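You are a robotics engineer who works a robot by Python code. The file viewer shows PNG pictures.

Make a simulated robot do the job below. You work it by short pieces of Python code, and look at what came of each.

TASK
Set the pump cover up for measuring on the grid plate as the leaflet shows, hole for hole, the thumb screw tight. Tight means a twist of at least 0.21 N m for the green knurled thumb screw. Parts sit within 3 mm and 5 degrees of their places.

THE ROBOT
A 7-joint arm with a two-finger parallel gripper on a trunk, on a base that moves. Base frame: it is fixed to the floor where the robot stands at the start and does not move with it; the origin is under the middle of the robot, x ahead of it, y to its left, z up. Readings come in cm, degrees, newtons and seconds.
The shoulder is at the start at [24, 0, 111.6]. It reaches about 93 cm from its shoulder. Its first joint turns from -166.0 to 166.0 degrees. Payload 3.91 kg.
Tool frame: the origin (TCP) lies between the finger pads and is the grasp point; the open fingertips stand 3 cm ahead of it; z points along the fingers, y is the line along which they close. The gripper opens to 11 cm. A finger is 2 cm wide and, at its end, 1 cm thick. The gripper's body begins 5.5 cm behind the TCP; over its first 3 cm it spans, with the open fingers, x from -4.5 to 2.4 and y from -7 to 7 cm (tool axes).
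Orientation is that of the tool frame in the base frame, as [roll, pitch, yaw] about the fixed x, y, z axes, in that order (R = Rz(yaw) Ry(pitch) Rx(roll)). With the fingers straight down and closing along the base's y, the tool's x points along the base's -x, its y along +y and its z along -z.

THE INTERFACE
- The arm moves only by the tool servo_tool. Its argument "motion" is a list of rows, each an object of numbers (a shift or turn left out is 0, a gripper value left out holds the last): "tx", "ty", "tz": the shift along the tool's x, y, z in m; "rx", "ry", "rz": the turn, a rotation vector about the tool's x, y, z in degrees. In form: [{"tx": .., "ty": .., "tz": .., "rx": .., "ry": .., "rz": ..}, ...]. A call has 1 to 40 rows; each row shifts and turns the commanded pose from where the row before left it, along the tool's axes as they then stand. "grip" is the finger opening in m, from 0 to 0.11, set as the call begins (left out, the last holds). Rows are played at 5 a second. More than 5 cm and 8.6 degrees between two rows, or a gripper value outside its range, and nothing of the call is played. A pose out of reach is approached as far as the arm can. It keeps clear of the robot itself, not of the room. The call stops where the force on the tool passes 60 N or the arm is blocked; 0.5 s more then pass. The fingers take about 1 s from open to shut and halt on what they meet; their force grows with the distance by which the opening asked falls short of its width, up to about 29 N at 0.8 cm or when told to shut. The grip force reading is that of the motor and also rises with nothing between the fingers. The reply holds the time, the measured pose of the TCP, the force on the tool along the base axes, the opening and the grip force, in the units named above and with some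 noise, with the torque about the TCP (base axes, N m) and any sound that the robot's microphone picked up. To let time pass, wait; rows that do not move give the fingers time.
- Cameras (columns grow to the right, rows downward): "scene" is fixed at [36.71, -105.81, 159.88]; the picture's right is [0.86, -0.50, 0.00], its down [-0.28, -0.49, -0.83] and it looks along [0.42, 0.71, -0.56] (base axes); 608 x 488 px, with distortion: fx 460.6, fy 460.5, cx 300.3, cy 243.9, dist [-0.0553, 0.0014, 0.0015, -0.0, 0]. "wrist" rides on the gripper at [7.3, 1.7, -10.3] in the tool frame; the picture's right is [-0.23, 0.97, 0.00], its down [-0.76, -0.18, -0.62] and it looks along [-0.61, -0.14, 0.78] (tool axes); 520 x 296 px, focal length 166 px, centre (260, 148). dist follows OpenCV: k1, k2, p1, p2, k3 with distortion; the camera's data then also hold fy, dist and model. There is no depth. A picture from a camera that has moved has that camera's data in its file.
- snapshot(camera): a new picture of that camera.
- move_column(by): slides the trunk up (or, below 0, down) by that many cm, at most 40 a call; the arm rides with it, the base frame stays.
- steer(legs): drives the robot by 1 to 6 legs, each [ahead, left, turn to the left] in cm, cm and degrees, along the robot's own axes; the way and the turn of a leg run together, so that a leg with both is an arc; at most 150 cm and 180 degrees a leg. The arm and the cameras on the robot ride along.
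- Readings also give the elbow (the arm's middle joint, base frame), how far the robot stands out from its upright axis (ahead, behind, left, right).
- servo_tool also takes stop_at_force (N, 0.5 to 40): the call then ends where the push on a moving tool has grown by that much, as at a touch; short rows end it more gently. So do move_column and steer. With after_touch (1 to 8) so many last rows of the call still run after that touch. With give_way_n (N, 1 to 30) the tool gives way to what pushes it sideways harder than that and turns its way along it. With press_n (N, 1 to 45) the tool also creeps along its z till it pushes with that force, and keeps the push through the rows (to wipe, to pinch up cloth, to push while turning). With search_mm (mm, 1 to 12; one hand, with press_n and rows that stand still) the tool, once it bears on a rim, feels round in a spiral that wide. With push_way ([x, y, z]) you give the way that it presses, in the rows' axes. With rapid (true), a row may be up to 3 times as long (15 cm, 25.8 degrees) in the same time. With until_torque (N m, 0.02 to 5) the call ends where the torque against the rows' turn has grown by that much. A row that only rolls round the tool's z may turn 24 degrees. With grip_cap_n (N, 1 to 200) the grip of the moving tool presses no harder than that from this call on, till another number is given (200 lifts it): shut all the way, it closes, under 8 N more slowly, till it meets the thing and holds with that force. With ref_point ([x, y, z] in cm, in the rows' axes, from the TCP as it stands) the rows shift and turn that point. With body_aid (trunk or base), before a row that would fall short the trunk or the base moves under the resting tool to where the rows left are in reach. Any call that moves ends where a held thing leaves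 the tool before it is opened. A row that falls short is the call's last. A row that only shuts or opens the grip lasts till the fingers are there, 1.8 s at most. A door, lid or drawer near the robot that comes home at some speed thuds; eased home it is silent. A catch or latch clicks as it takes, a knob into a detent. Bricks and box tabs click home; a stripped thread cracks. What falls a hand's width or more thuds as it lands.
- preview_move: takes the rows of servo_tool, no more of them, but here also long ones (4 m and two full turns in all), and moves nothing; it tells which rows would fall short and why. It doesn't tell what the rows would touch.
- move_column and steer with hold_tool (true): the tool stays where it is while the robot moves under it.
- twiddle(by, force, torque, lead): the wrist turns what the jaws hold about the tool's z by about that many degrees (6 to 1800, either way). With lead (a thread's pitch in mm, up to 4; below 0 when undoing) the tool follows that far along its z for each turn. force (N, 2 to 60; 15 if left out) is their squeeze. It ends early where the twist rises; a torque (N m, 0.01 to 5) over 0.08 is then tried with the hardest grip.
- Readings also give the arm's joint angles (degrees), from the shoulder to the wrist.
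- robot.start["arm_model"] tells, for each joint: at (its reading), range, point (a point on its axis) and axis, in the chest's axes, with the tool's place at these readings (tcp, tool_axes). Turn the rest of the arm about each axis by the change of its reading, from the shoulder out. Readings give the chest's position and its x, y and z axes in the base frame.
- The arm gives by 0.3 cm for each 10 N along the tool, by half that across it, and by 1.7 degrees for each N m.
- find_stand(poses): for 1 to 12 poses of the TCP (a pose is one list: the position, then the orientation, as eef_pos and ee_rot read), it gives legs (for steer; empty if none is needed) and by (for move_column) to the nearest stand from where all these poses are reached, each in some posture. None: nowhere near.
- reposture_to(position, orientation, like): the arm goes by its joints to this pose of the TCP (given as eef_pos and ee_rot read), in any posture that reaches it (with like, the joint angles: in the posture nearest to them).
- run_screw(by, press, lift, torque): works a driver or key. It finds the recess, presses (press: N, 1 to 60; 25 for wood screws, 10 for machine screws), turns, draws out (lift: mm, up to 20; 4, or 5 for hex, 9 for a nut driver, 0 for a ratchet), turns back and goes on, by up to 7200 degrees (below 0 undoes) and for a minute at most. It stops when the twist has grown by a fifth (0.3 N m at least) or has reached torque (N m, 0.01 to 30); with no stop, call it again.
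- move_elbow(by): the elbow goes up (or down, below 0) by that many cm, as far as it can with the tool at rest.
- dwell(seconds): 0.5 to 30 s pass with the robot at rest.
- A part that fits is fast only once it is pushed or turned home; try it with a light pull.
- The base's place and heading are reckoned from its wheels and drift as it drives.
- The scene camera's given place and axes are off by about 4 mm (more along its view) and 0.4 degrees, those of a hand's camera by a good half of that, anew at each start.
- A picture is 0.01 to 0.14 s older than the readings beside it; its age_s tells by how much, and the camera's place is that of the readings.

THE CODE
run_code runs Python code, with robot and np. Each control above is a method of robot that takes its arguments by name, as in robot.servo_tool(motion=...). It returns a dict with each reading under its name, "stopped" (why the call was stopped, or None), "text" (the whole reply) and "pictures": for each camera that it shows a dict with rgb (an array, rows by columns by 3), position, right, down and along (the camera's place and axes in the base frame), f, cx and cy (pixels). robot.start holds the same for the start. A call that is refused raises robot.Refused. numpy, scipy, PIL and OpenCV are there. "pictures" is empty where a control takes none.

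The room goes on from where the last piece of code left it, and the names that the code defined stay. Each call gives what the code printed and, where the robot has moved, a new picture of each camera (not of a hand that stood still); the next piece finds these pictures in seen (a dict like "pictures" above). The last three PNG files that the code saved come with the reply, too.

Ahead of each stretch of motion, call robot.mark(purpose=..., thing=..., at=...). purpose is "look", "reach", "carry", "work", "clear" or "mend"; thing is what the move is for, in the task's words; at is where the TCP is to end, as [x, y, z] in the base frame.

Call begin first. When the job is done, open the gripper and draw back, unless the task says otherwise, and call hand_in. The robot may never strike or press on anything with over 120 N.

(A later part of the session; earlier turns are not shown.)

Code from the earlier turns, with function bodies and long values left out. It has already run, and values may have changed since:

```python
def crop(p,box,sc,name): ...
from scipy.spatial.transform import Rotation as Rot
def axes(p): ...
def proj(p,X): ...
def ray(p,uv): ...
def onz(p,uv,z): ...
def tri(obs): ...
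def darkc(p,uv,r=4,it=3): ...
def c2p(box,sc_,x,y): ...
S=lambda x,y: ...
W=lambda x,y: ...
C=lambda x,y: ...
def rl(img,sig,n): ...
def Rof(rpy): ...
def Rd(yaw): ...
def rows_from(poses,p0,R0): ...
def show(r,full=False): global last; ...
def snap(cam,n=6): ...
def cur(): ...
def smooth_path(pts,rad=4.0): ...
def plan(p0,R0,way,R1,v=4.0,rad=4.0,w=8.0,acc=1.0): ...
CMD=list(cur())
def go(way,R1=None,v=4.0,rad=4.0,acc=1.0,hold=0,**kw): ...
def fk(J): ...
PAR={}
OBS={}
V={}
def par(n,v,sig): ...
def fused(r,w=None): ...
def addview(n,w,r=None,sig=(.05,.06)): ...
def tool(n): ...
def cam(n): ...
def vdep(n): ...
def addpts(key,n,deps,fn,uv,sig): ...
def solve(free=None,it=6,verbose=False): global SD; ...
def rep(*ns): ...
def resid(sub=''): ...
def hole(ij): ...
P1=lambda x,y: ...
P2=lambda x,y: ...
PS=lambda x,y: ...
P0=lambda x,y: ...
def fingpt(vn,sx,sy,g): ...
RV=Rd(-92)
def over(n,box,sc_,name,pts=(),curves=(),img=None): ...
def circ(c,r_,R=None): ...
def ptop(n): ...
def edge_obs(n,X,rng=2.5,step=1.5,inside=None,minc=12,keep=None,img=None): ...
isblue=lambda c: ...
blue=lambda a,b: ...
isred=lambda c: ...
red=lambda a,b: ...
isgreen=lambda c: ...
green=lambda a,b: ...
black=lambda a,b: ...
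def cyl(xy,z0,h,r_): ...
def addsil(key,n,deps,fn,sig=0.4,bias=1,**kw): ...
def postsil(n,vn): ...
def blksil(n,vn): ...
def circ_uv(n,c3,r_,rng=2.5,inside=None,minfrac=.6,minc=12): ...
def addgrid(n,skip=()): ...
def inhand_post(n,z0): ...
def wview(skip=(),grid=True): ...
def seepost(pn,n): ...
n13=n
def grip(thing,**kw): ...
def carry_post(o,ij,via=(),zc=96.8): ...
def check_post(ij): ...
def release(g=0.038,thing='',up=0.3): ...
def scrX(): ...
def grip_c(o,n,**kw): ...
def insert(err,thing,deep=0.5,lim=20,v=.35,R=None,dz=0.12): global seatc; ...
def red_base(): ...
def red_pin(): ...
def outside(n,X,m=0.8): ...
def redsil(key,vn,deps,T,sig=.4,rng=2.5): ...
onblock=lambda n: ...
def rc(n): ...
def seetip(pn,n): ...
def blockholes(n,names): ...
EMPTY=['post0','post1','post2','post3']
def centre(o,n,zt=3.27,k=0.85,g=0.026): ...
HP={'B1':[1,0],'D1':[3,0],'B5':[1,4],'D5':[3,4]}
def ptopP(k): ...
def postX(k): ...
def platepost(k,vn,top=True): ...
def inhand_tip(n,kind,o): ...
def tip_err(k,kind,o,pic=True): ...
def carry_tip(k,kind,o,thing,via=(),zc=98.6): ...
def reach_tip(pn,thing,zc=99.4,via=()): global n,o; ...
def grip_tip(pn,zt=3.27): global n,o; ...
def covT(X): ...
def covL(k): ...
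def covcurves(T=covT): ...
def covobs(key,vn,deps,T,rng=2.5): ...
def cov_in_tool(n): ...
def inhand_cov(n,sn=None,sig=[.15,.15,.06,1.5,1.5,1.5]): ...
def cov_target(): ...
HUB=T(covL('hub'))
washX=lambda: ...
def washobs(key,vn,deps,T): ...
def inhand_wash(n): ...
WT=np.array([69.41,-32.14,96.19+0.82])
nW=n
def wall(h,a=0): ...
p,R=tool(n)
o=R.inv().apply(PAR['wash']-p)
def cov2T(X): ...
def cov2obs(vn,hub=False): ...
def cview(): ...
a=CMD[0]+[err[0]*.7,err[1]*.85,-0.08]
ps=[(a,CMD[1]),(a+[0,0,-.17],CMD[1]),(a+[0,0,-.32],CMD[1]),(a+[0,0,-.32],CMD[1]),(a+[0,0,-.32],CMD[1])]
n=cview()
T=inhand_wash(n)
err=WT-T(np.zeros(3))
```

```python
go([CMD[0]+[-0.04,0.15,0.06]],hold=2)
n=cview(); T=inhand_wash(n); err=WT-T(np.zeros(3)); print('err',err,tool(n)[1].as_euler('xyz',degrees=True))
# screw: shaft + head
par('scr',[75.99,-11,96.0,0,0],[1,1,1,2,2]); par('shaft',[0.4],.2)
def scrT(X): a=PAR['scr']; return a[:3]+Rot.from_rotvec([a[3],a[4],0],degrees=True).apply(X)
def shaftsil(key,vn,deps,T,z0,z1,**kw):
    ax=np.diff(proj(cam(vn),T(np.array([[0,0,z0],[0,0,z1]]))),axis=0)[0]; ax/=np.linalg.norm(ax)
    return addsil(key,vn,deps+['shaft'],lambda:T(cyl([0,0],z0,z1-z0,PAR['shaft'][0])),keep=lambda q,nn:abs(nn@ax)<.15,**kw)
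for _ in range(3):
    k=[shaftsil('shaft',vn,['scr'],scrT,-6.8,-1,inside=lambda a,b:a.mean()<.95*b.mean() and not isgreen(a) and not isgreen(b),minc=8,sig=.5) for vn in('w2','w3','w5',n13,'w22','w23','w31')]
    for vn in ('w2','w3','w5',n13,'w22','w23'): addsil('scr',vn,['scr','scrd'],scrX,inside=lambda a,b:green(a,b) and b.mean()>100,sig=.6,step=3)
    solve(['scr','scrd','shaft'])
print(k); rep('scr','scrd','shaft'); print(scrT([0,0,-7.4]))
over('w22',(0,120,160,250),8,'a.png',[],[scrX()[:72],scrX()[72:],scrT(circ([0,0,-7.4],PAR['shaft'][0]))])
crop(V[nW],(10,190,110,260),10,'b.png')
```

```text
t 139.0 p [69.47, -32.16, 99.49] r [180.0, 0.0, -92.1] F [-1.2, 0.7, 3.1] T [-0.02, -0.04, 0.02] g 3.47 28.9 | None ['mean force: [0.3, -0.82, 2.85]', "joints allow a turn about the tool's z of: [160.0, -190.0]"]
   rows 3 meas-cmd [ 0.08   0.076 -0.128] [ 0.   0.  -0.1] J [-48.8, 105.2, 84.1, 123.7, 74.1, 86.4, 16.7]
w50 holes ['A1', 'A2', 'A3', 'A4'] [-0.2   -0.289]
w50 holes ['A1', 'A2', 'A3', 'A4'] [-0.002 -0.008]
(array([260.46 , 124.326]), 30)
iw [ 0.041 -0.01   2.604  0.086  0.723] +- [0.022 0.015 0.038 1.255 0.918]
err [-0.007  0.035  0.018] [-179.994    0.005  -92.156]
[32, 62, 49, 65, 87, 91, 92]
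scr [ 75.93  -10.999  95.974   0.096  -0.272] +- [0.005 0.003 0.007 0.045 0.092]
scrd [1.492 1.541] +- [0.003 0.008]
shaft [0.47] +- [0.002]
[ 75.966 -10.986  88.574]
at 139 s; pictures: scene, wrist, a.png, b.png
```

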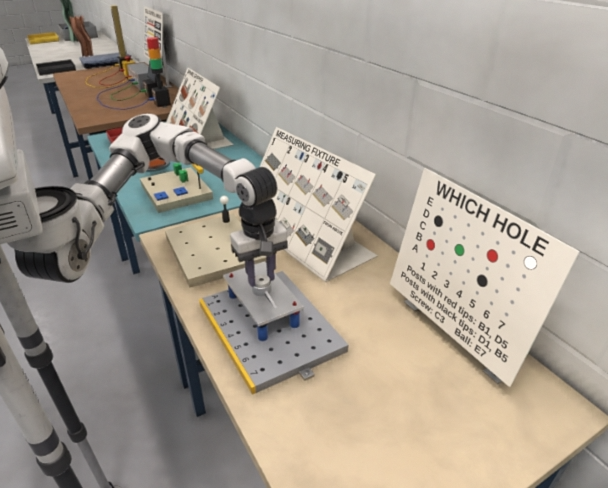

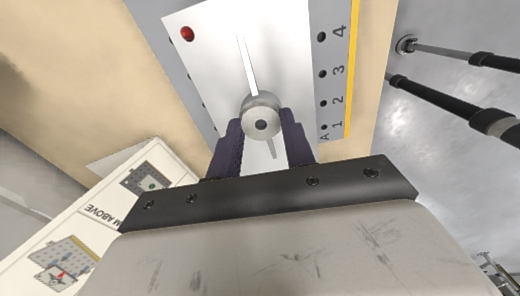

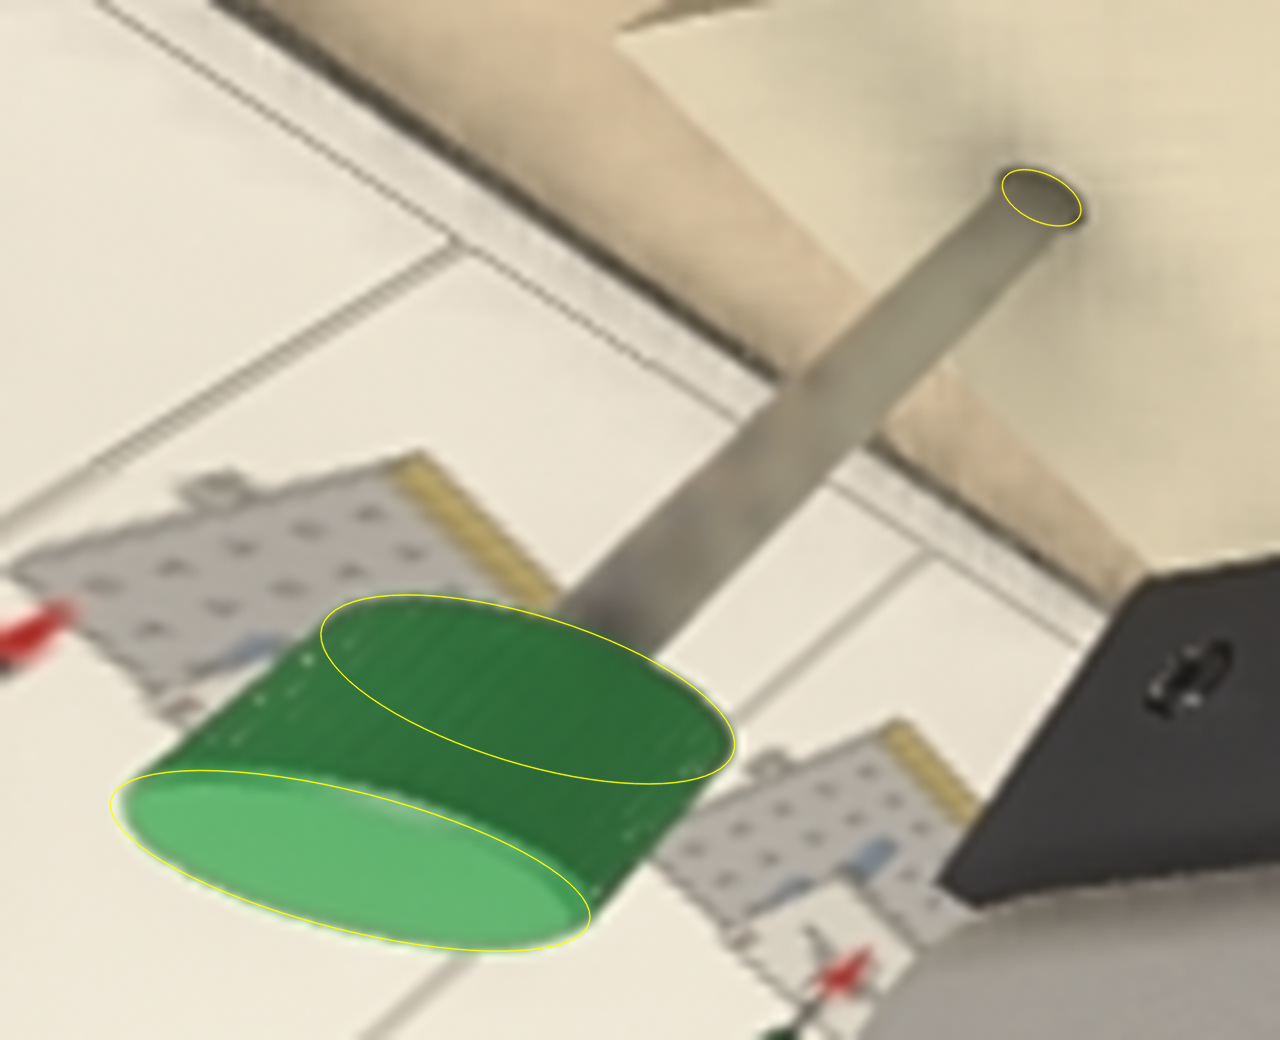

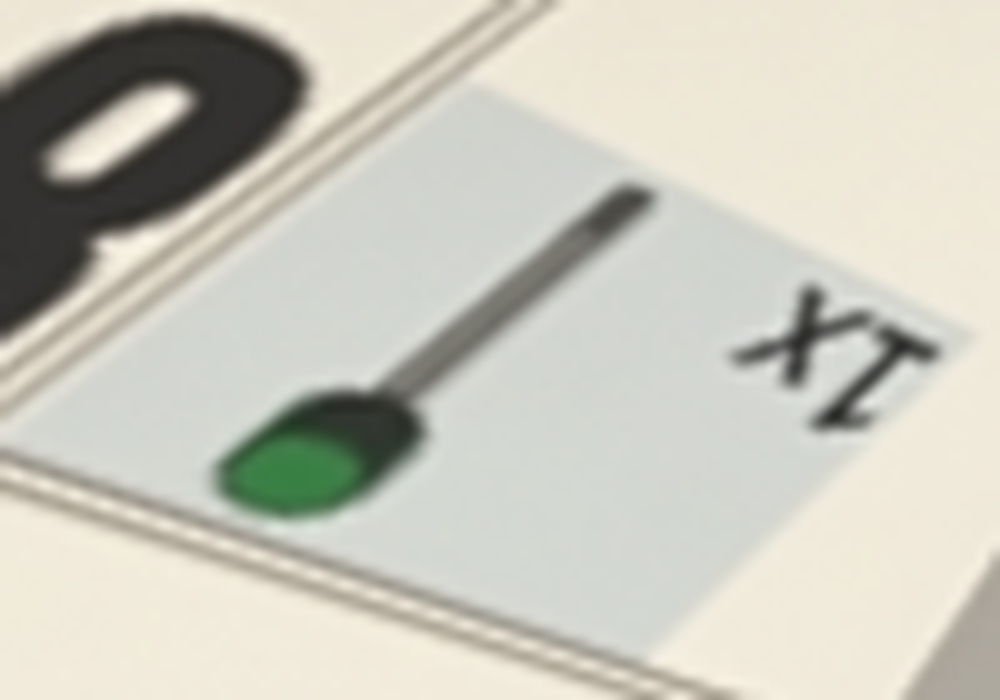

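```python
WP=T(np.zeros(3)); print(WP)
robot.mark(purpose='clear',thing='washer',at=[69.4,-32.1,99.6])
show(robot.servo_tool(motion=[{}],grip=0.05))
n=cview(); T=inhand_wash(n); WP=T(np.zeros(3)); print('washer',WP)
CMD[:]=tool(n)
tgt=np.r_[scrT([0,0,.8])[:2],99.45]
robot.mark(purpose='reach',thing='thumb screw',at=list(tgt))
r=go([np.r_[CMD[0][:2],102.4],np.r_[tgt[:2],102.4],tgt],RV,rad=[1.5,1.5],acc=.7,hold=2)
n=wview(grid=True); blockholes(n,EMPTY)
for _ in range(2):
    k=addsil('scr',n,['scr','scrd'],scrX,inside=lambda a,b:green(a,b) and b.mean()>100,sig=.5,step=2,rng=3.5); solve(['scr','d'+n])
p,R=tool(n); o=R.inv().apply(scrT([0,0,0])-p); print(k,o,p,R.as_euler('xyz',degrees=True))
over(n,(190,50,330,170),7,'a.png',[],[scrX()[:72],scrX()[72:]])
addview('S11',snap('scene')); over('S11',(235,260,295,310),14,'b.png',[WP],[])
```

```text
[ 69.417 -32.175  96.992]
t 139.8 p [69.38, -32.17, 99.6] r [180.0, 0.0, -92.1] F [-0.5, 0.0, -0.5] T [0.02, 0.01, 0.02] g 5.0 0.1 | None ['mean force: [0.09, 0.04, 1.5]', "joints allow a turn about the tool's z of: [160.0, -190.0]"]
w51 holes ['A1', 'A2', 'A3', 'A4'] [ 0.37  -0.252]
w51 holes ['A1', 'A2', 'A3', 'A4'] [ 0.007 -0.001]
(array([260.588, 124.974]), 39)
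iw [-0.01  -0.018  2.587  0.098  0.326] +- [0.022 0.012 0.037 1.227 0.852]
washer [ 69.442 -32.117  96.9  ]
t 142.9 p [75.89, -10.84, 99.58] r [180.0, 0.0, -92.1] F [0.5, 0.8, -0.5] T [0.03, -0.01, 0.0] g 5.0 0.1 | None ['mean force: [0.19, 0.17, 0.11]', "joints allow a turn about the tool's z of: [120.0, -220.0]"]
   rows 15 meas-cmd [-0.037  0.16   0.13 ] [-0.  -0.  -0.1] J [-70.7, 99.9, 83.9, 111.3, 78.6, 92.0, 50.5]
w52 holes [] 
w52 holes [] 
hole post0 [[-0.173  0.432]]
hole red0 [[-0.169  0.363]]
hole red1 [[0.094 0.113]]
hole blk0 [[-0.078  0.203]]
47 [ 0.085 -0.07   3.63 ] [ 75.86  -10.909  99.603] [-179.933   -0.031  -92.128]
at 143 s; pictures: scene, wrist, a.png, b.png
```

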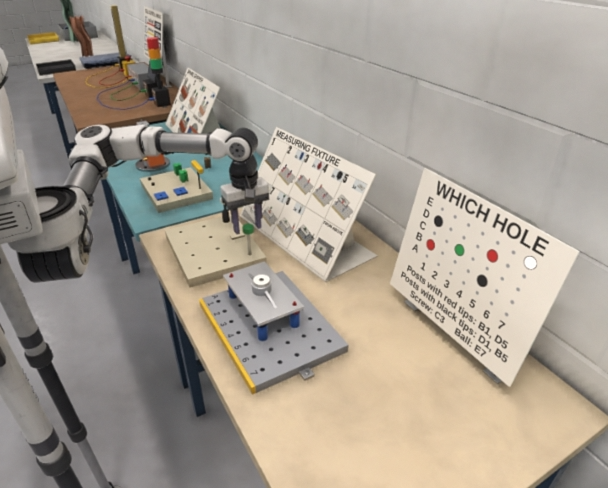

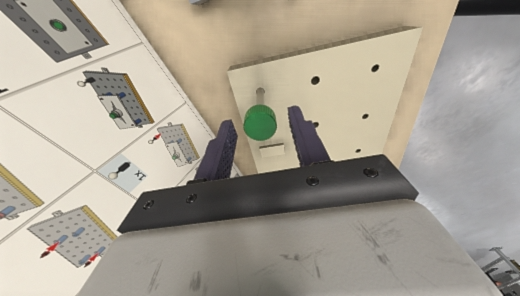

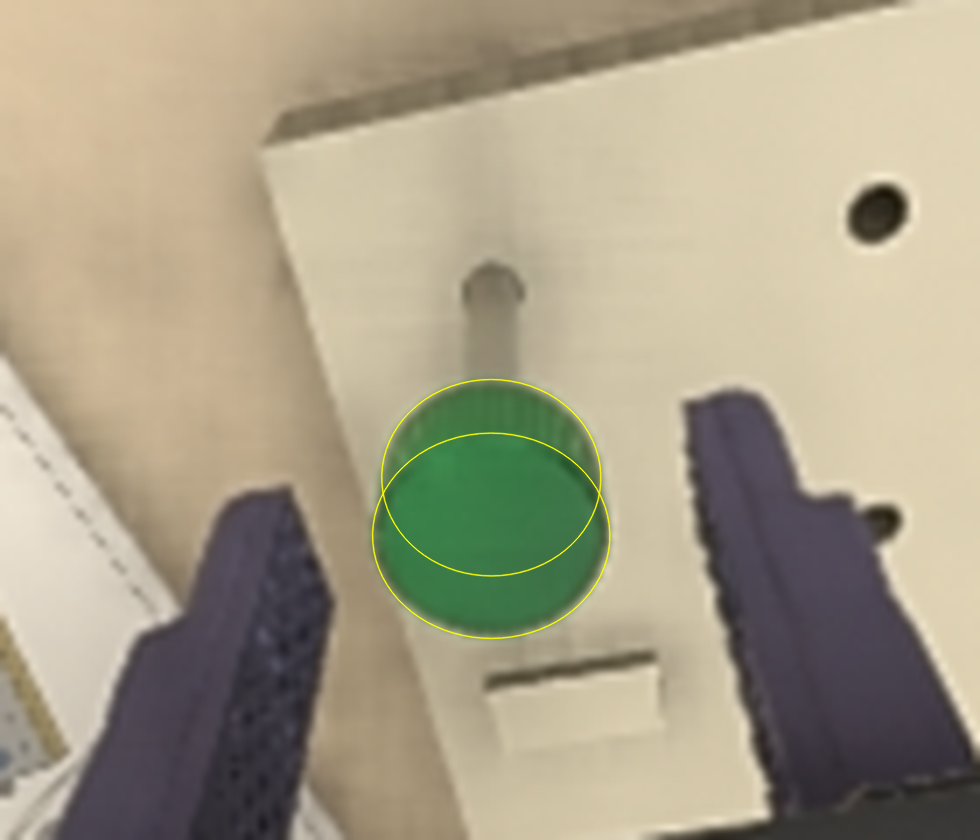

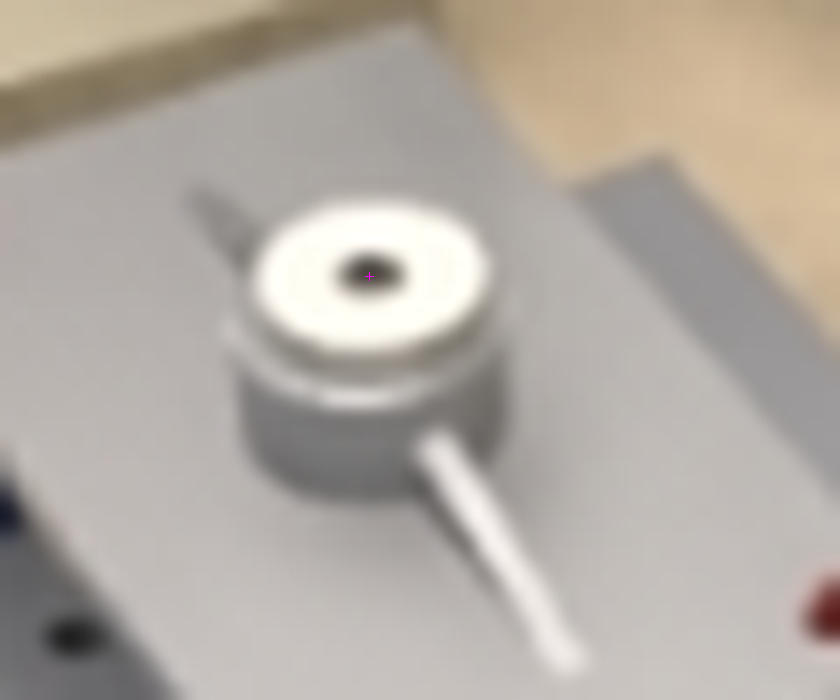

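```python
go([CMD[0]+[0.055,-0.065,-0.13]],grip=0.0)
n=wview(grid=False); blockholes(n,EMPTY); solve(['d'+n]); p,R=tool(n); o=R.inv().apply(scrT([0,0,0])-p); print(o); nS0=n
if 2.7<last['grip_width']<3.1:
    st=np.r_[69.42,-32.15,111.6]; robot.mark(purpose='carry',thing='thumb screw',at=[69.42,-32.15,101.3])
    CMD[:]=tool(n)
    r=go([np.r_[CMD[0][:2],112.4],np.r_[st[:2],112.4],st],RV,v=3.5,rad=[7,2],acc=.6,hold=3)
    n=cview(); addview('S12',snap('scene')); p,R=tool(n); print(p,R.as_euler('xyz',degrees=True))
    L=np.array([[0,0,z] for z in (3.5,10,11,12,13,14)])
    over(n,(210,50,310,150),10,'a.png',[p+R.apply(L),WP],[]); over('S12',(220,200,300,300),10,'b.png',[p+R.apply(L),WP],[])
```

```text
t 143.9 p [75.84, -11.04, 99.34] r [180.0, 0.0, -92.1] F [0.6, -0.4, 0.0] T [-0.01, -0.05, 0.02] g 2.89 29.1 | None ["joints allow a turn about the tool's z of: [120.0, -220.0]"]
   rows 1 meas-cmd [-0.142  0.025  0.02 ] [-0.  -0.  -0.1] J [-70.5, 99.7, 84.1, 111.4, 78.8, 91.8, 50.3]
hole post0 [[0.161 0.046]]
hole post1 [[ 0.172 -0.02 ]]
hole post2 [[ 0.169 -0.017]]
hole red0 [[ 0.378 -0.032]]
hole red1 [[ 0.305 -0.083]]
hole blk0 [[ 0.278 -0.123]]
[-0.08  -0.008  3.415]
t 147.8 p [69.55, -32.02, 111.73] r [180.0, 0.1, -91.8] F [-0.5, -0.8, -0.8] T [-0.02, -0.02, 0.0] g 2.89 28.9 | None ['mean force: [-0.18, -0.1, -0.72]', "joints allow a turn about the tool's z of: [160.0, -190.0]"]
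   rows 19 meas-cmd [0.13 0.13 0.13] [ 0.1   -0.003  0.2  ] J [-49.5, 112.9, 70.7, 115.4, 61.1, 96.4, 20.0]
w54 holes ['A1', 'A2', 'A3', 'A4', 'E1', 'E2', 'E3', 'E4', 'E5'] [ 0.215 -0.076]
w54 holes ['A1', 'A2', 'A3', 'A4', 'E1', 'E2', 'E3', 'E4', 'E5'] [ 0.014 -0.006]
[ 69.542 -31.959 111.775] [-179.969    0.16   -91.735]
at 148 s; pictures: scene, wrist, a.png, b.png
```

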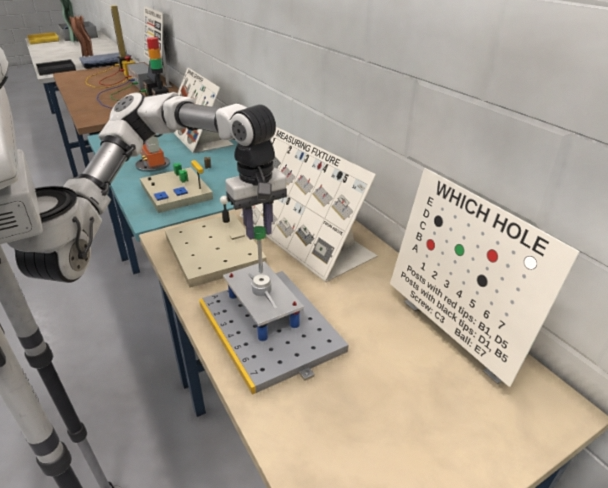

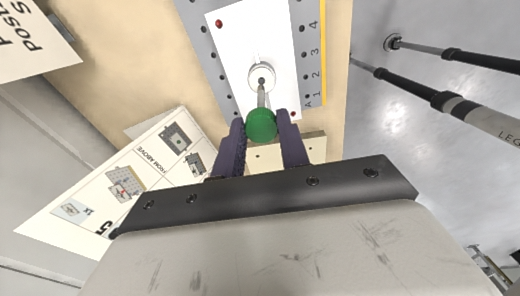

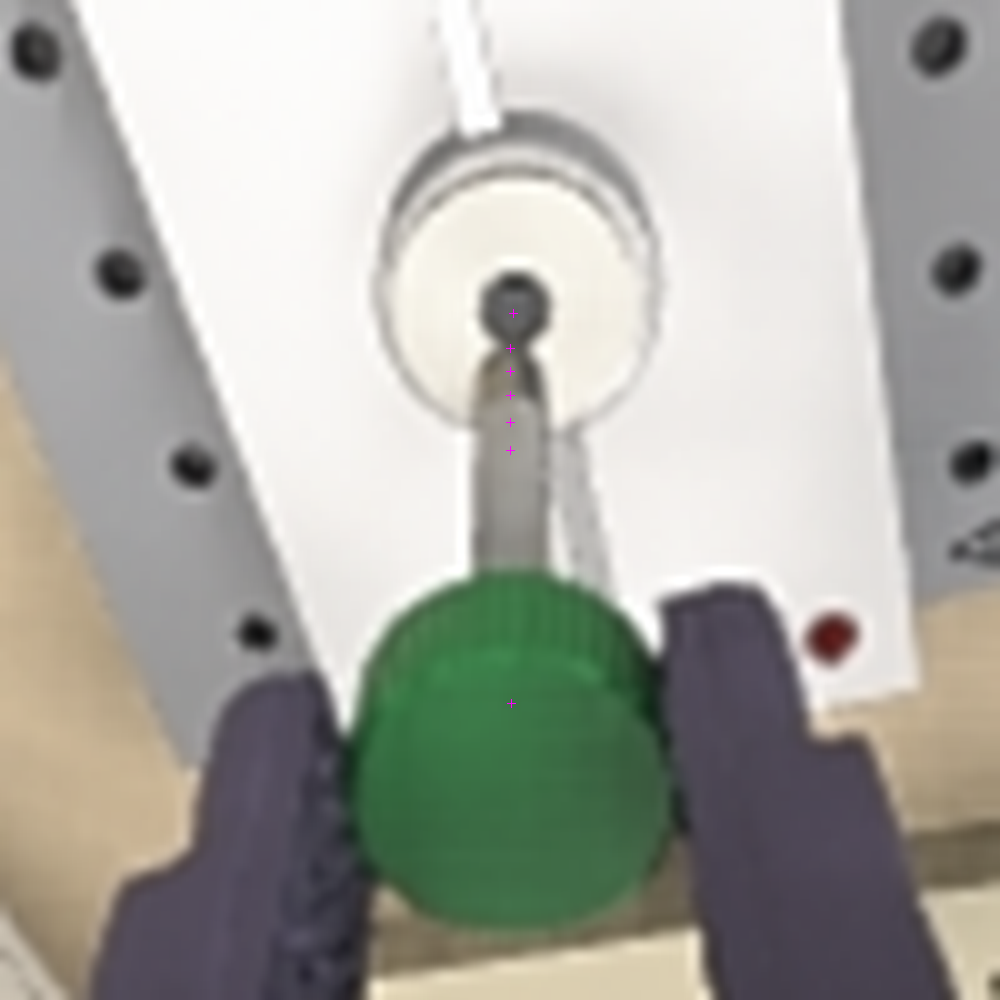

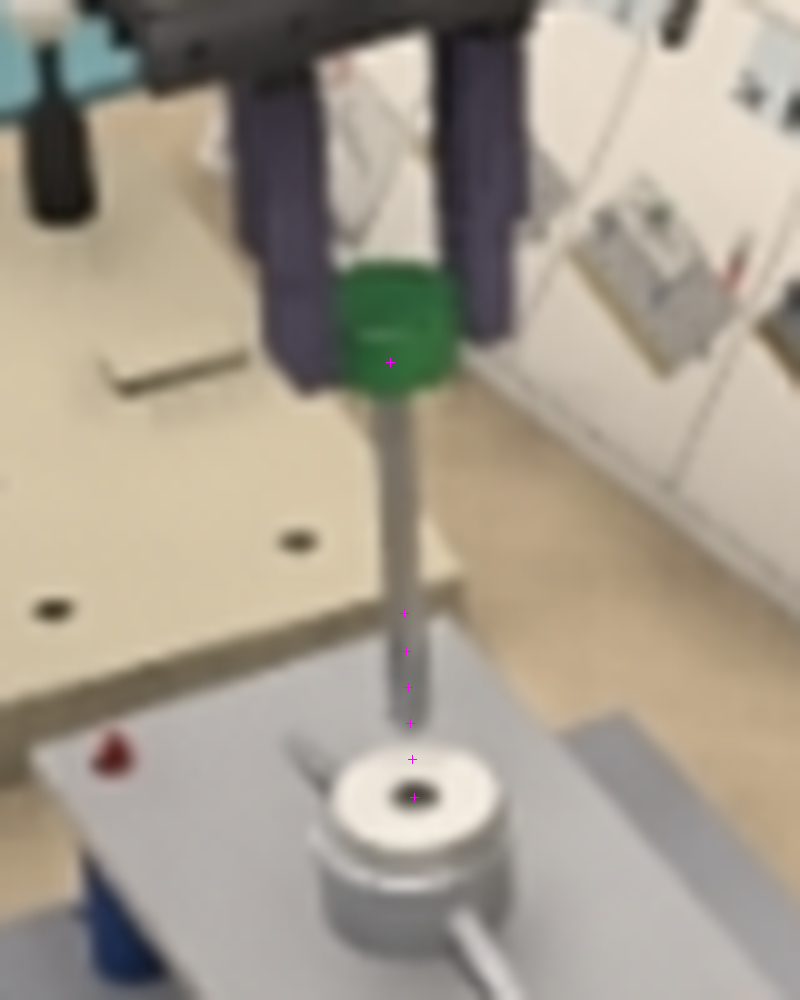

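```python
par('wash2',[69.42,-32.16,97.0],[.2,.2,.04])
for _ in range(2):
    for vn in(n,'S11','w51'): washobs('wash2',vn,['wash2'],lambda X:X+PAR['wash2'])
    solve(['wash2'])
rep('wash2')
def inhand_scr(n,sn=None,z1=-9.0):
    par('is',[o[0],0,o[2],0,0],[.1,.06,.04,1,1])
    def T(X):
        p,R=tool(n); a=PAR['is']; Q=Rot.from_rotvec([a[3],a[4],0],degrees=True); return p+R.apply(a[:3]+Q.apply(np.array(X)*[1,1,-1]))
    for _ in range(2):
        k=[addsil('ish',n,['is'],lambda:T(cyl([0,0],0,PAR['scrd'][1],PAR['scrd'][0])),inside=lambda a,b:green(a,b) and b.mean()>100,sig=.5,step=2)]
        for vn in (n,sn):
            if vn: k.append(shaftsil('iss',vn,['is'],T,z1,-1.5,inside=lambda a,b:a.mean()<.95*b.mean() and not isgreen(a) and not isgreen(b),minc=8,sig=.4))
        solve(['is'])
    for key in [x for x in OBS if x.startswith('is')]: OBS.pop(key)
    print(k); rep('is'); return T
T=inhand_scr(n,'S12',-8); print('tip',T([0,0,-9.6]),'head',T([0,0,0]))
p,R=tool(n); CMD[:]=p,R
tipo=np.array([-0.06,0,13.0]); print(R.inv().apply(T([0,0,-9.6])-p))
AX=np.array([69.41,-32.145])
r=go([np.r_[AX,97.5]-RV.apply(tipo)],RV,v=.6,hold=3)
n=cview(); addview('S13',snap('scene')); p,R=tool(n); print(p+R.apply(tipo),R.as_euler('xyz',degrees=True))
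over(n,(210,50,310,150),10,'a.png',[p+R.apply(tipo),PAR['wash2']],[]); over('S13',(235,255,290,305),16,'b.png',[p+R.apply(tipo),PAR['wash2']],[])
```

```text
wash2 [ 69.426 -32.154  96.983] +- [0.009 0.014 0.027]
[22, 23, 28]
is [-0.077  0.034  3.396  0.58   0.705] +- [0.022 0.012 0.037 0.28  0.762]
tip [ 69.612 -31.966  98.78 ] head [ 69.512 -31.872 108.379]
[ 0.041 -0.063 12.994]
t 149.3 p [69.47, -32.35, 110.52] r [179.8, -0.3, -92.1] F [0.1, 0.2, -0.4] T [0.02, -0.02, -0.02] g 2.89 29.2 | None ['mean force: [-0.14, -0.04, -0.88]', "joints allow a turn about the tool's z of: [160.0, -190.0]"]
   rows 7 meas-cmd [ 0.062 -0.145  0.02 ] [-0.293  0.211 -0.101] J [-49.0, 111.9, 71.9, 116.4, 62.0, 95.1, 19.7]
w55 holes ['A1', 'A2', 'A3', 'A4', 'E2', 'E3', 'E4', 'E5'] [ 0.017 -0.082]
w55 holes ['A1', 'A2', 'A3', 'A4', 'E2', 'E3', 'E4', 'E5'] [ 0.001 -0.   ]
[ 69.412 -32.345  97.514] [179.784  -0.298 -92.147]
at 149 s; pictures: scene, wrist, a.png, b.png
```

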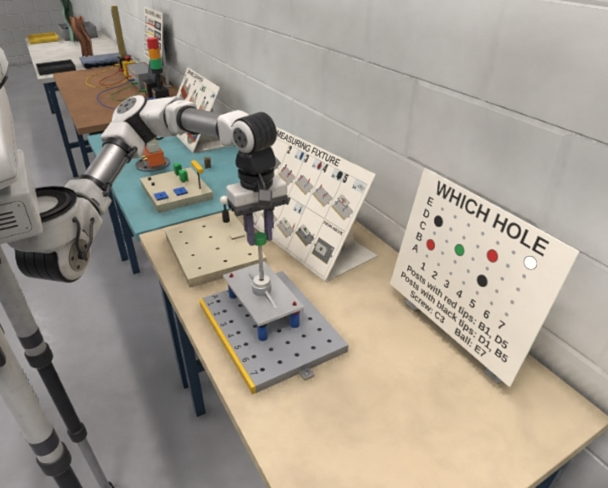

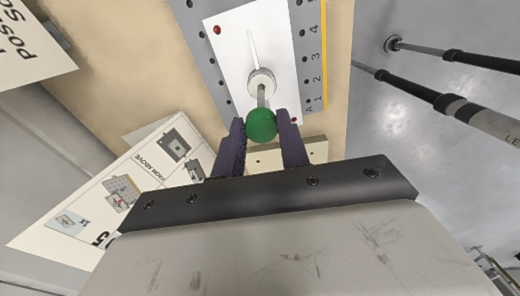

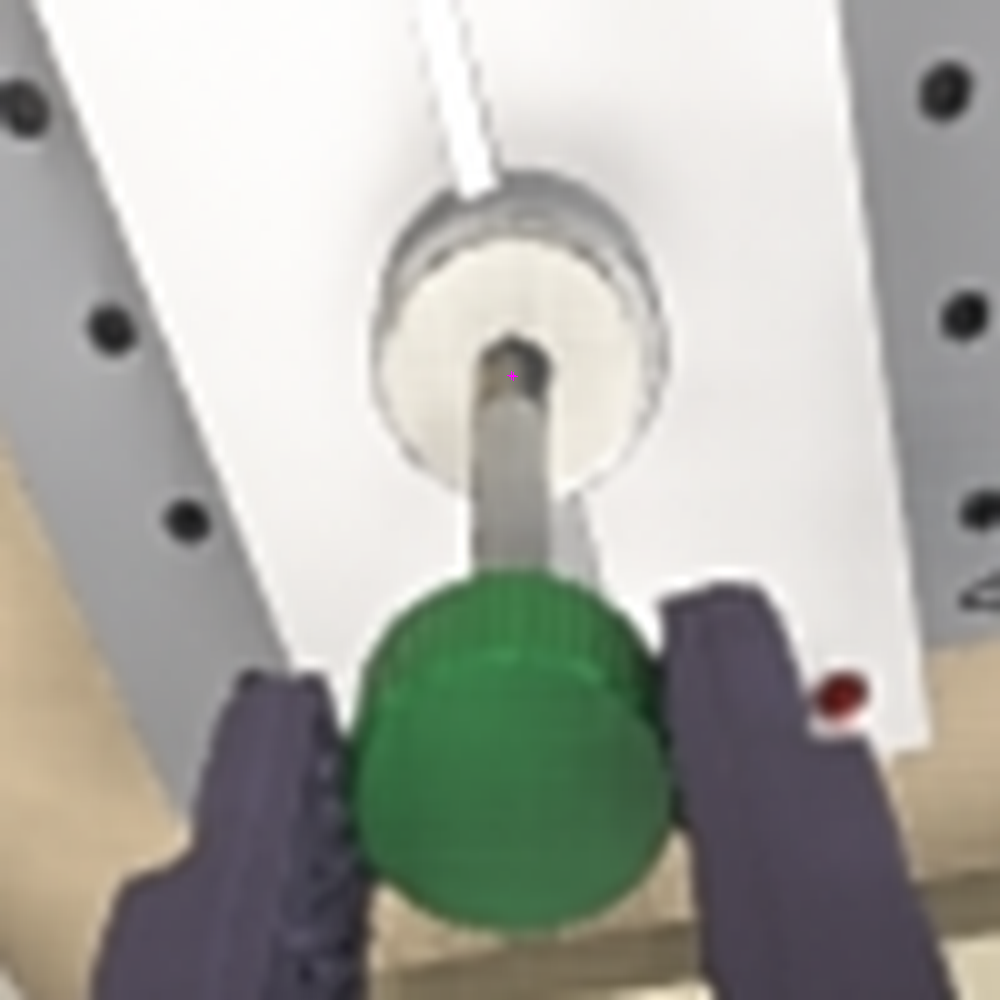

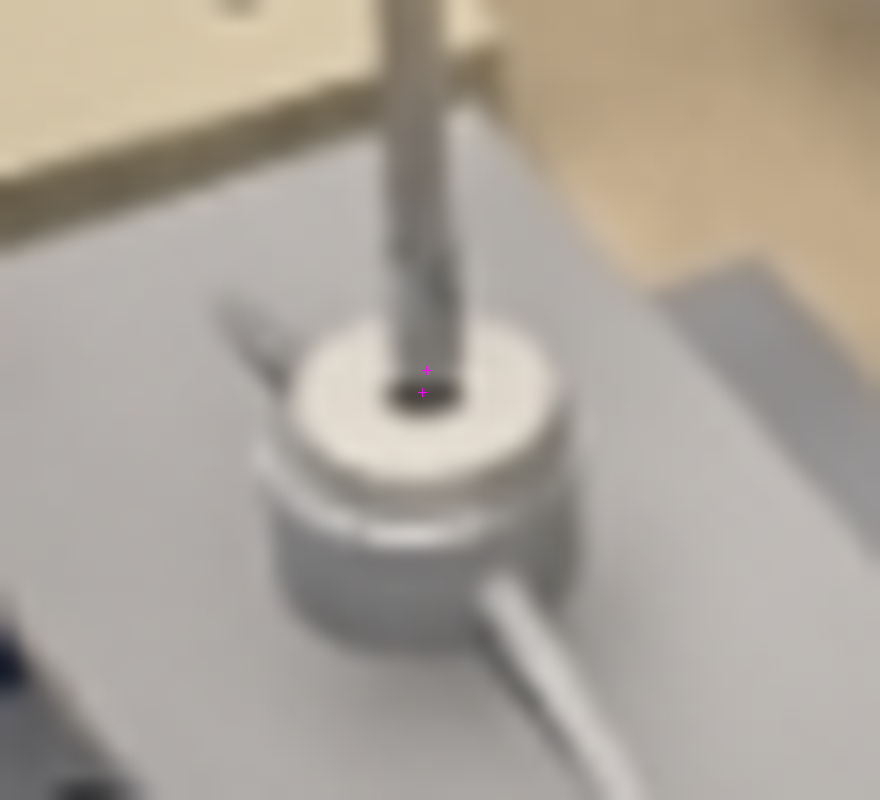

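```python
CMD[0]=p.copy(); CMD[1]=Rof([179.88,-0.17,-92.05])
a=CMD[0]+[-0.02,0.13,-0.1]
r=go([a,a+[0,0,-0.85]],RV,v=.22,rad=.03,stop_at_force=4,hold=1)
n=cview(); addview('S14',snap('scene')); p,R=tool(n); print(p+R.apply(tipo),R.as_euler('xyz',degrees=True))
over(n,(210,50,310,150),10,'a.png',[p+R.apply(tipo),PAR['wash2']],[circ(PAR['wash2'],1.79)]); over('S14',(235,255,290,305),16,'b.png',[p+R.apply(tipo),PAR['wash2']],[])
```

```text
t 150.9 p [69.24, -32.27, 109.56] r [180.0, 0.2, -92.1] F [0.0, 0.4, -0.3] T [-0.02, -0.02, 0.01] g 2.89 29.2 | None ["joints allow a turn about the tool's z of: [160.0, -190.0]"]
   rows 7 meas-cmd [-0.202 -0.061 -0.004] [ 0.2   -0.007 -0.1  ] J [-49.3, 111.5, 72.8, 117.7, 63.1, 94.3, 19.2]
w56 holes ['A1', 'A2', 'A3', 'A4', 'E2', 'E3', 'E4', 'E5'] [-0.143 -0.128]
w56 holes ['A1', 'A2', 'A3', 'A4', 'E2', 'E3', 'E4', 'E5'] [-0.011  0.009]
[ 69.299 -32.101  96.476] [-179.963    0.167  -92.183]
at 151 s; pictures: scene, wrist, a.png, b.png
```

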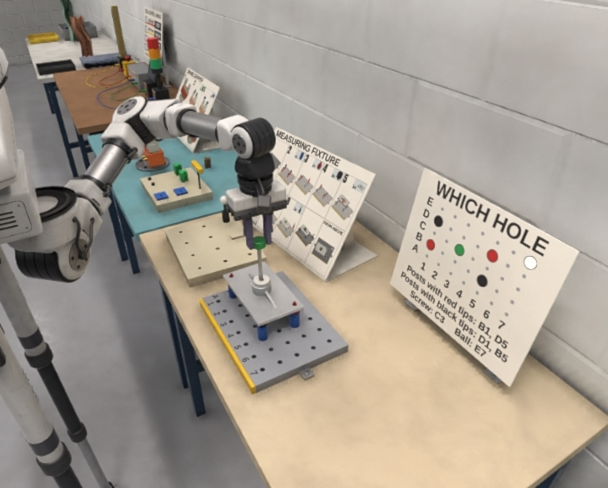

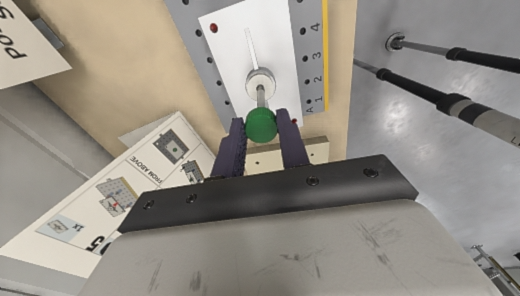

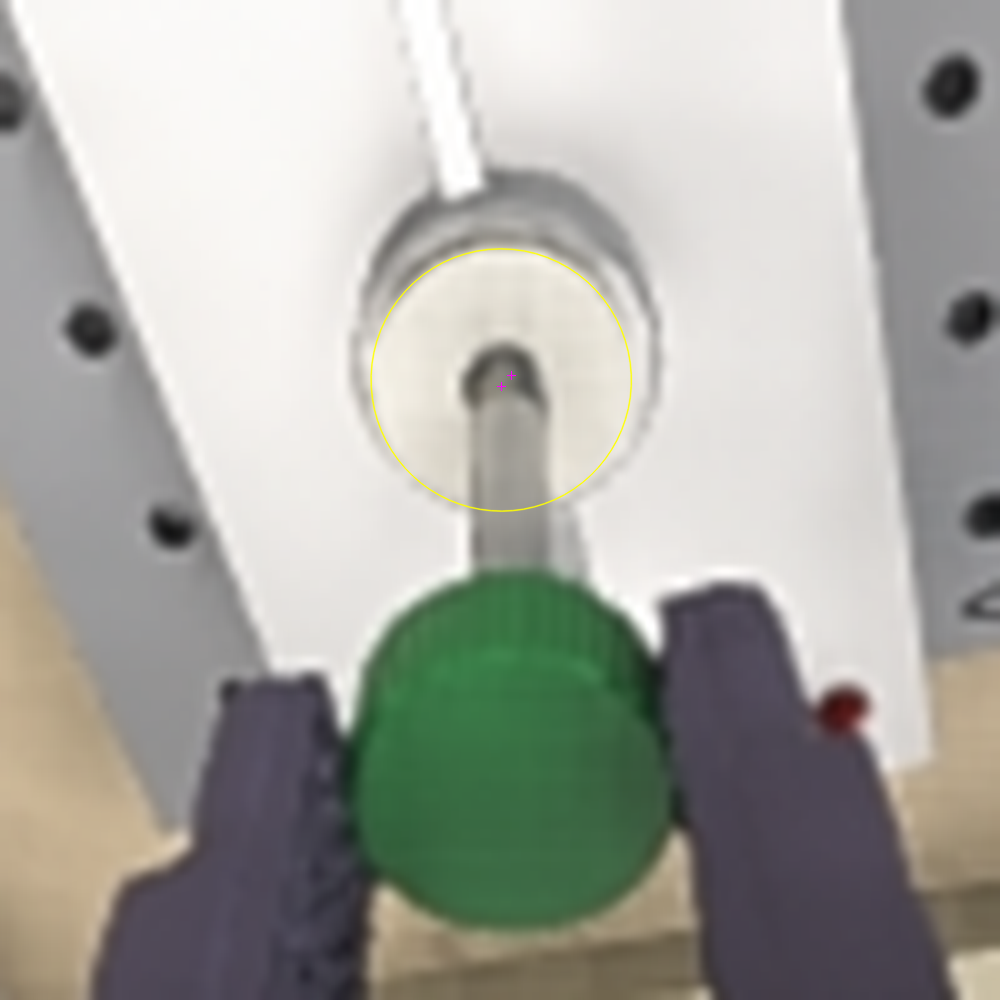

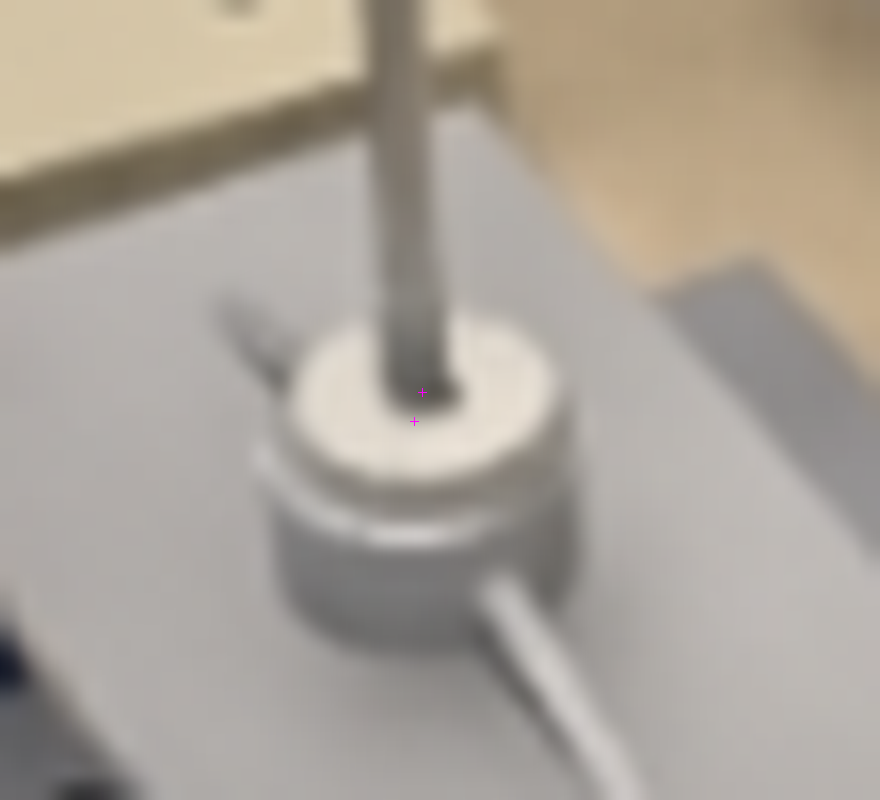

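```python
a=CMD[0]+[0.09,0,-0.1]
r=go([a,a+[0,0,-7.7]],RV,v=.45,rad=.03,acc=.15,stop_at_force=5,hold=2)
n=cview(); addview('S15',snap('scene')); p,R=tool(n); print(p+R.apply(tipo),R.as_euler('xyz',degrees=True))
over(n,(210,50,310,160),9,'a.png',[PAR['wash2']],[circ(PAR['wash2'],1.79)]); over('S15',(215,255,315,345),10,'b.png',[p+R.apply(tipo),PAR['wash2']],[])
```

```text
t 155.7 p [69.59, -32.41, 101.64] r [180.0, 0.2, -92.1] F [0.7, -0.1, -0.8] T [-0.01, -0.03, -0.04] g 2.89 28.9 | None ['mean force: [0.1, -0.13, -0.9]', "joints allow a turn about the tool's z of: [160.0, -190.0]"]
   rows 23 meas-cmd [ 0.058 -0.201 -0.124] [ 0.2   -0.007 -0.1  ] J [-48.8, 106.7, 81.8, 122.7, 71.7, 87.8, 17.2]
w57 holes ['A1', 'A2', 'A3', 'A4'] [-0.187 -0.44 ]
w57 holes ['A1', 'A2', 'A3', 'A4'] [-0.001 -0.005]
[ 69.471 -32.117  88.577] [-179.943    0.127  -92.127]
at 156 s; pictures: scene, wrist, a.png, b.png
```

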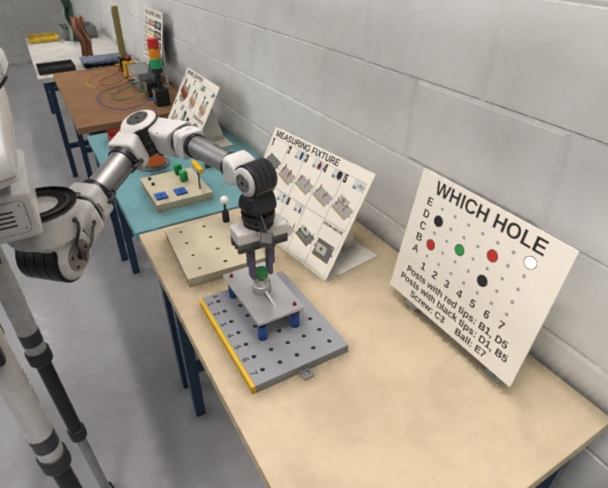

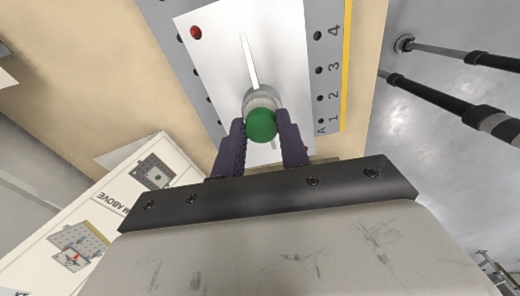

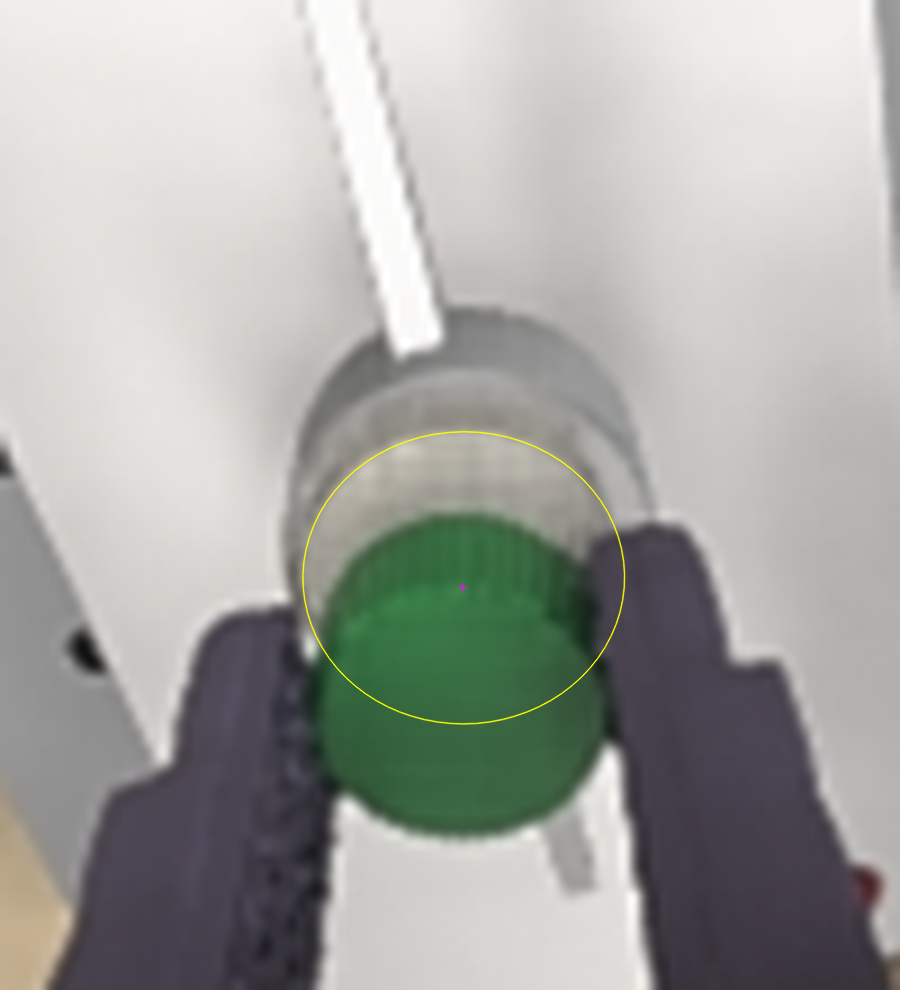

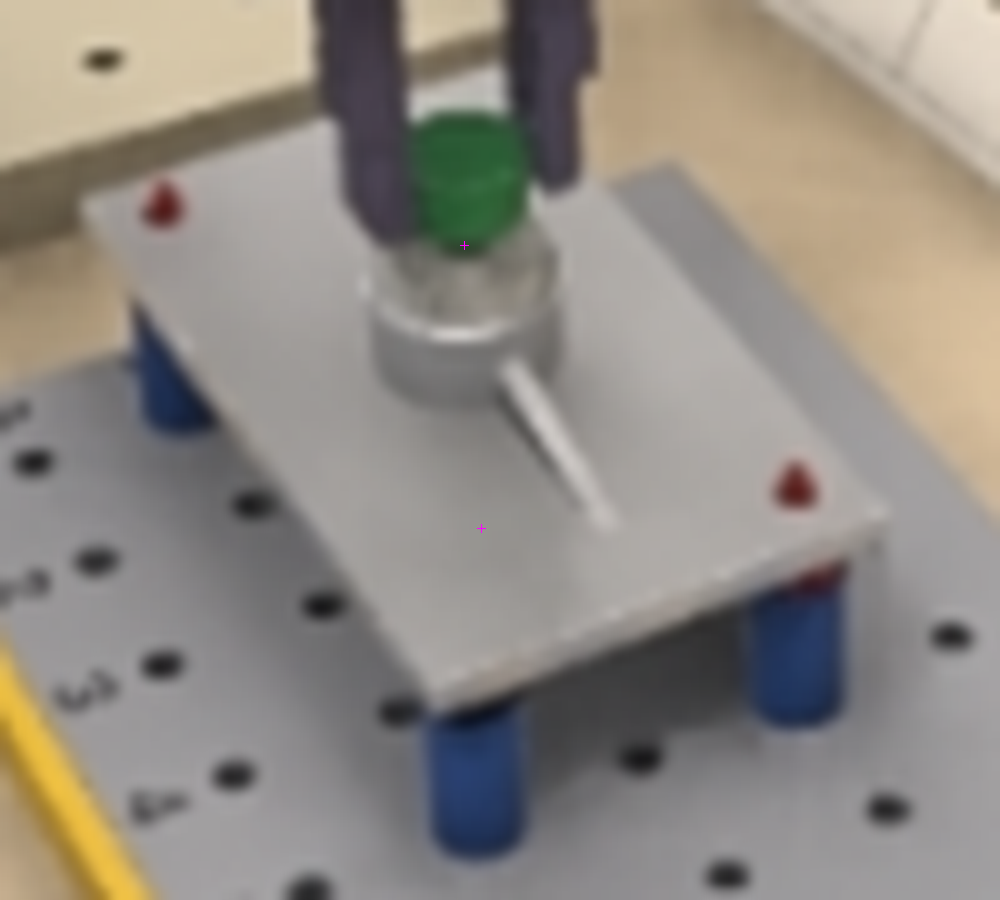

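```python
a=CMD[0]+[-0.05,-0.03,-0.05]
r=go([a,a+[0,0,-1.25]],RV,v=.15,rad=.02,stop_at_force=4,hold=1)
n=cview(); p,R=tool(n); print(p,p+R.apply(tipo),R.as_euler('xyz',degrees=True)); T=inhand_scr(n,None,-2); print('head',T([0,0,0]))
```

```text
t 157.8 p [69.26, -32.23, 101.01] r [180.0, 0.2, -92.3] F [-1.1, -0.5, 0.2] T [0.01, -0.01, -0.05] g 2.89 29.6 | stopped in row 8: the force on the tool changed by as much as was asked; the commanded pose now lies on the row's line, as far along as the tool got ["joints allow a turn about the tool's z of: [160.0, -190.0]", "stopped in row 8: the force on the tool changed by as much as was asked; the commanded pose now lies on the row's line, as far along as the tool got"]
   rows 11 meas-cmd [0. 0. 0.] [ 0.2   -0.008 -0.3  ] J [-48.7, 106.4, 82.5, 123.0, 72.2, 87.4, 17.0]
w58 holes ['A1', 'A2', 'A3', 'A4'] [ 0.537 -0.4  ]
w58 holes ['A1', 'A2', 'A3', 'A4'] [ 0.    -0.012]
[ 69.403 -32.226 101.018] [ 69.406 -32.127  88.019] [179.996   0.171 -92.159]
[34, 0]
is [-0.064  0.002  3.432 -0.022  0.064] +- [0.023 0.018 0.033 0.958 0.972]
head [ 69.403 -32.151  97.587]
at 158 s; pictures: scene, wrist
```

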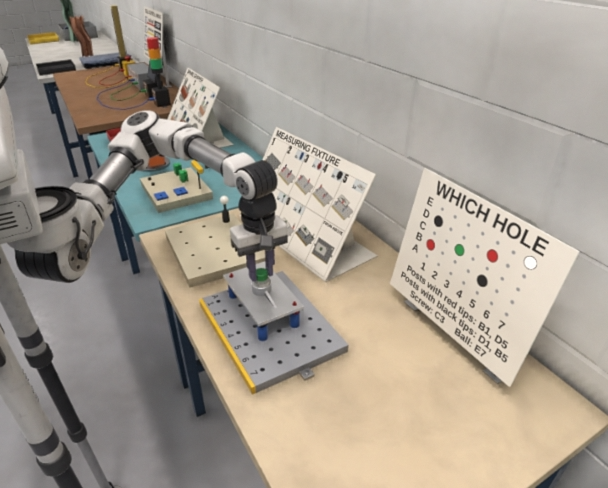

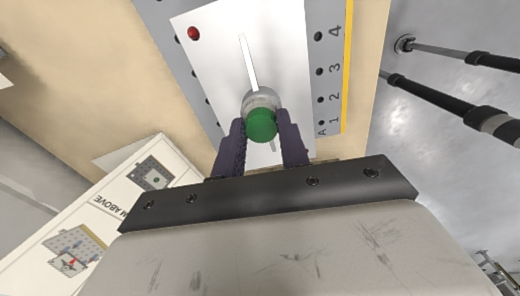

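```python
robot.mark(purpose='work',thing='thumb screw',at=[69.41,-32.16,100.4])
r=robot.servo_tool(motion=[{'rz':10}]+[{'rz':20}]*6+[{'rz':10}],press_n=4,until_torque=0.15,ref_point=[-0.06,0,0]); show(r); print(r['joint angles'])
n=cview(); p,R=tool(n); print(p,R.as_euler('xyz',degrees=True)); T=inhand_scr(n,None,-2); print('head',T([0,0,0]))
```

```text
t 159.8 p [69.32, -32.11, 101.09] r [179.9, 0.1, 127.7] F [-2.0, 1.6, 2.9] T [-0.01, 0.02, 0.0] g 2.89 29.1 | None ["joints allow a turn about the tool's z of: [20.0, -330.0]"]
[-46.6, 93.4, 75.8, 123.3, 79.3, 99.8, 154.1]
w59 holes ['A2', 'A3', 'A4', 'A5', 'A6', 'A7', 'B7'] [-0.057 -0.102]
w59 holes ['A2', 'A3', 'A4', 'A5', 'A6', 'A7', 'B7'] [-0.006 -0.001]
[ 69.361 -32.105 100.934] [179.975   0.136 127.748]
[17, 0]
is [-0.044  0.004  3.424 -0.013 -0.046] +- [0.032 0.025 0.037 0.972 0.983]
head [ 69.397 -32.143  97.51 ]
at 160 s; pictures: scene, wrist
```

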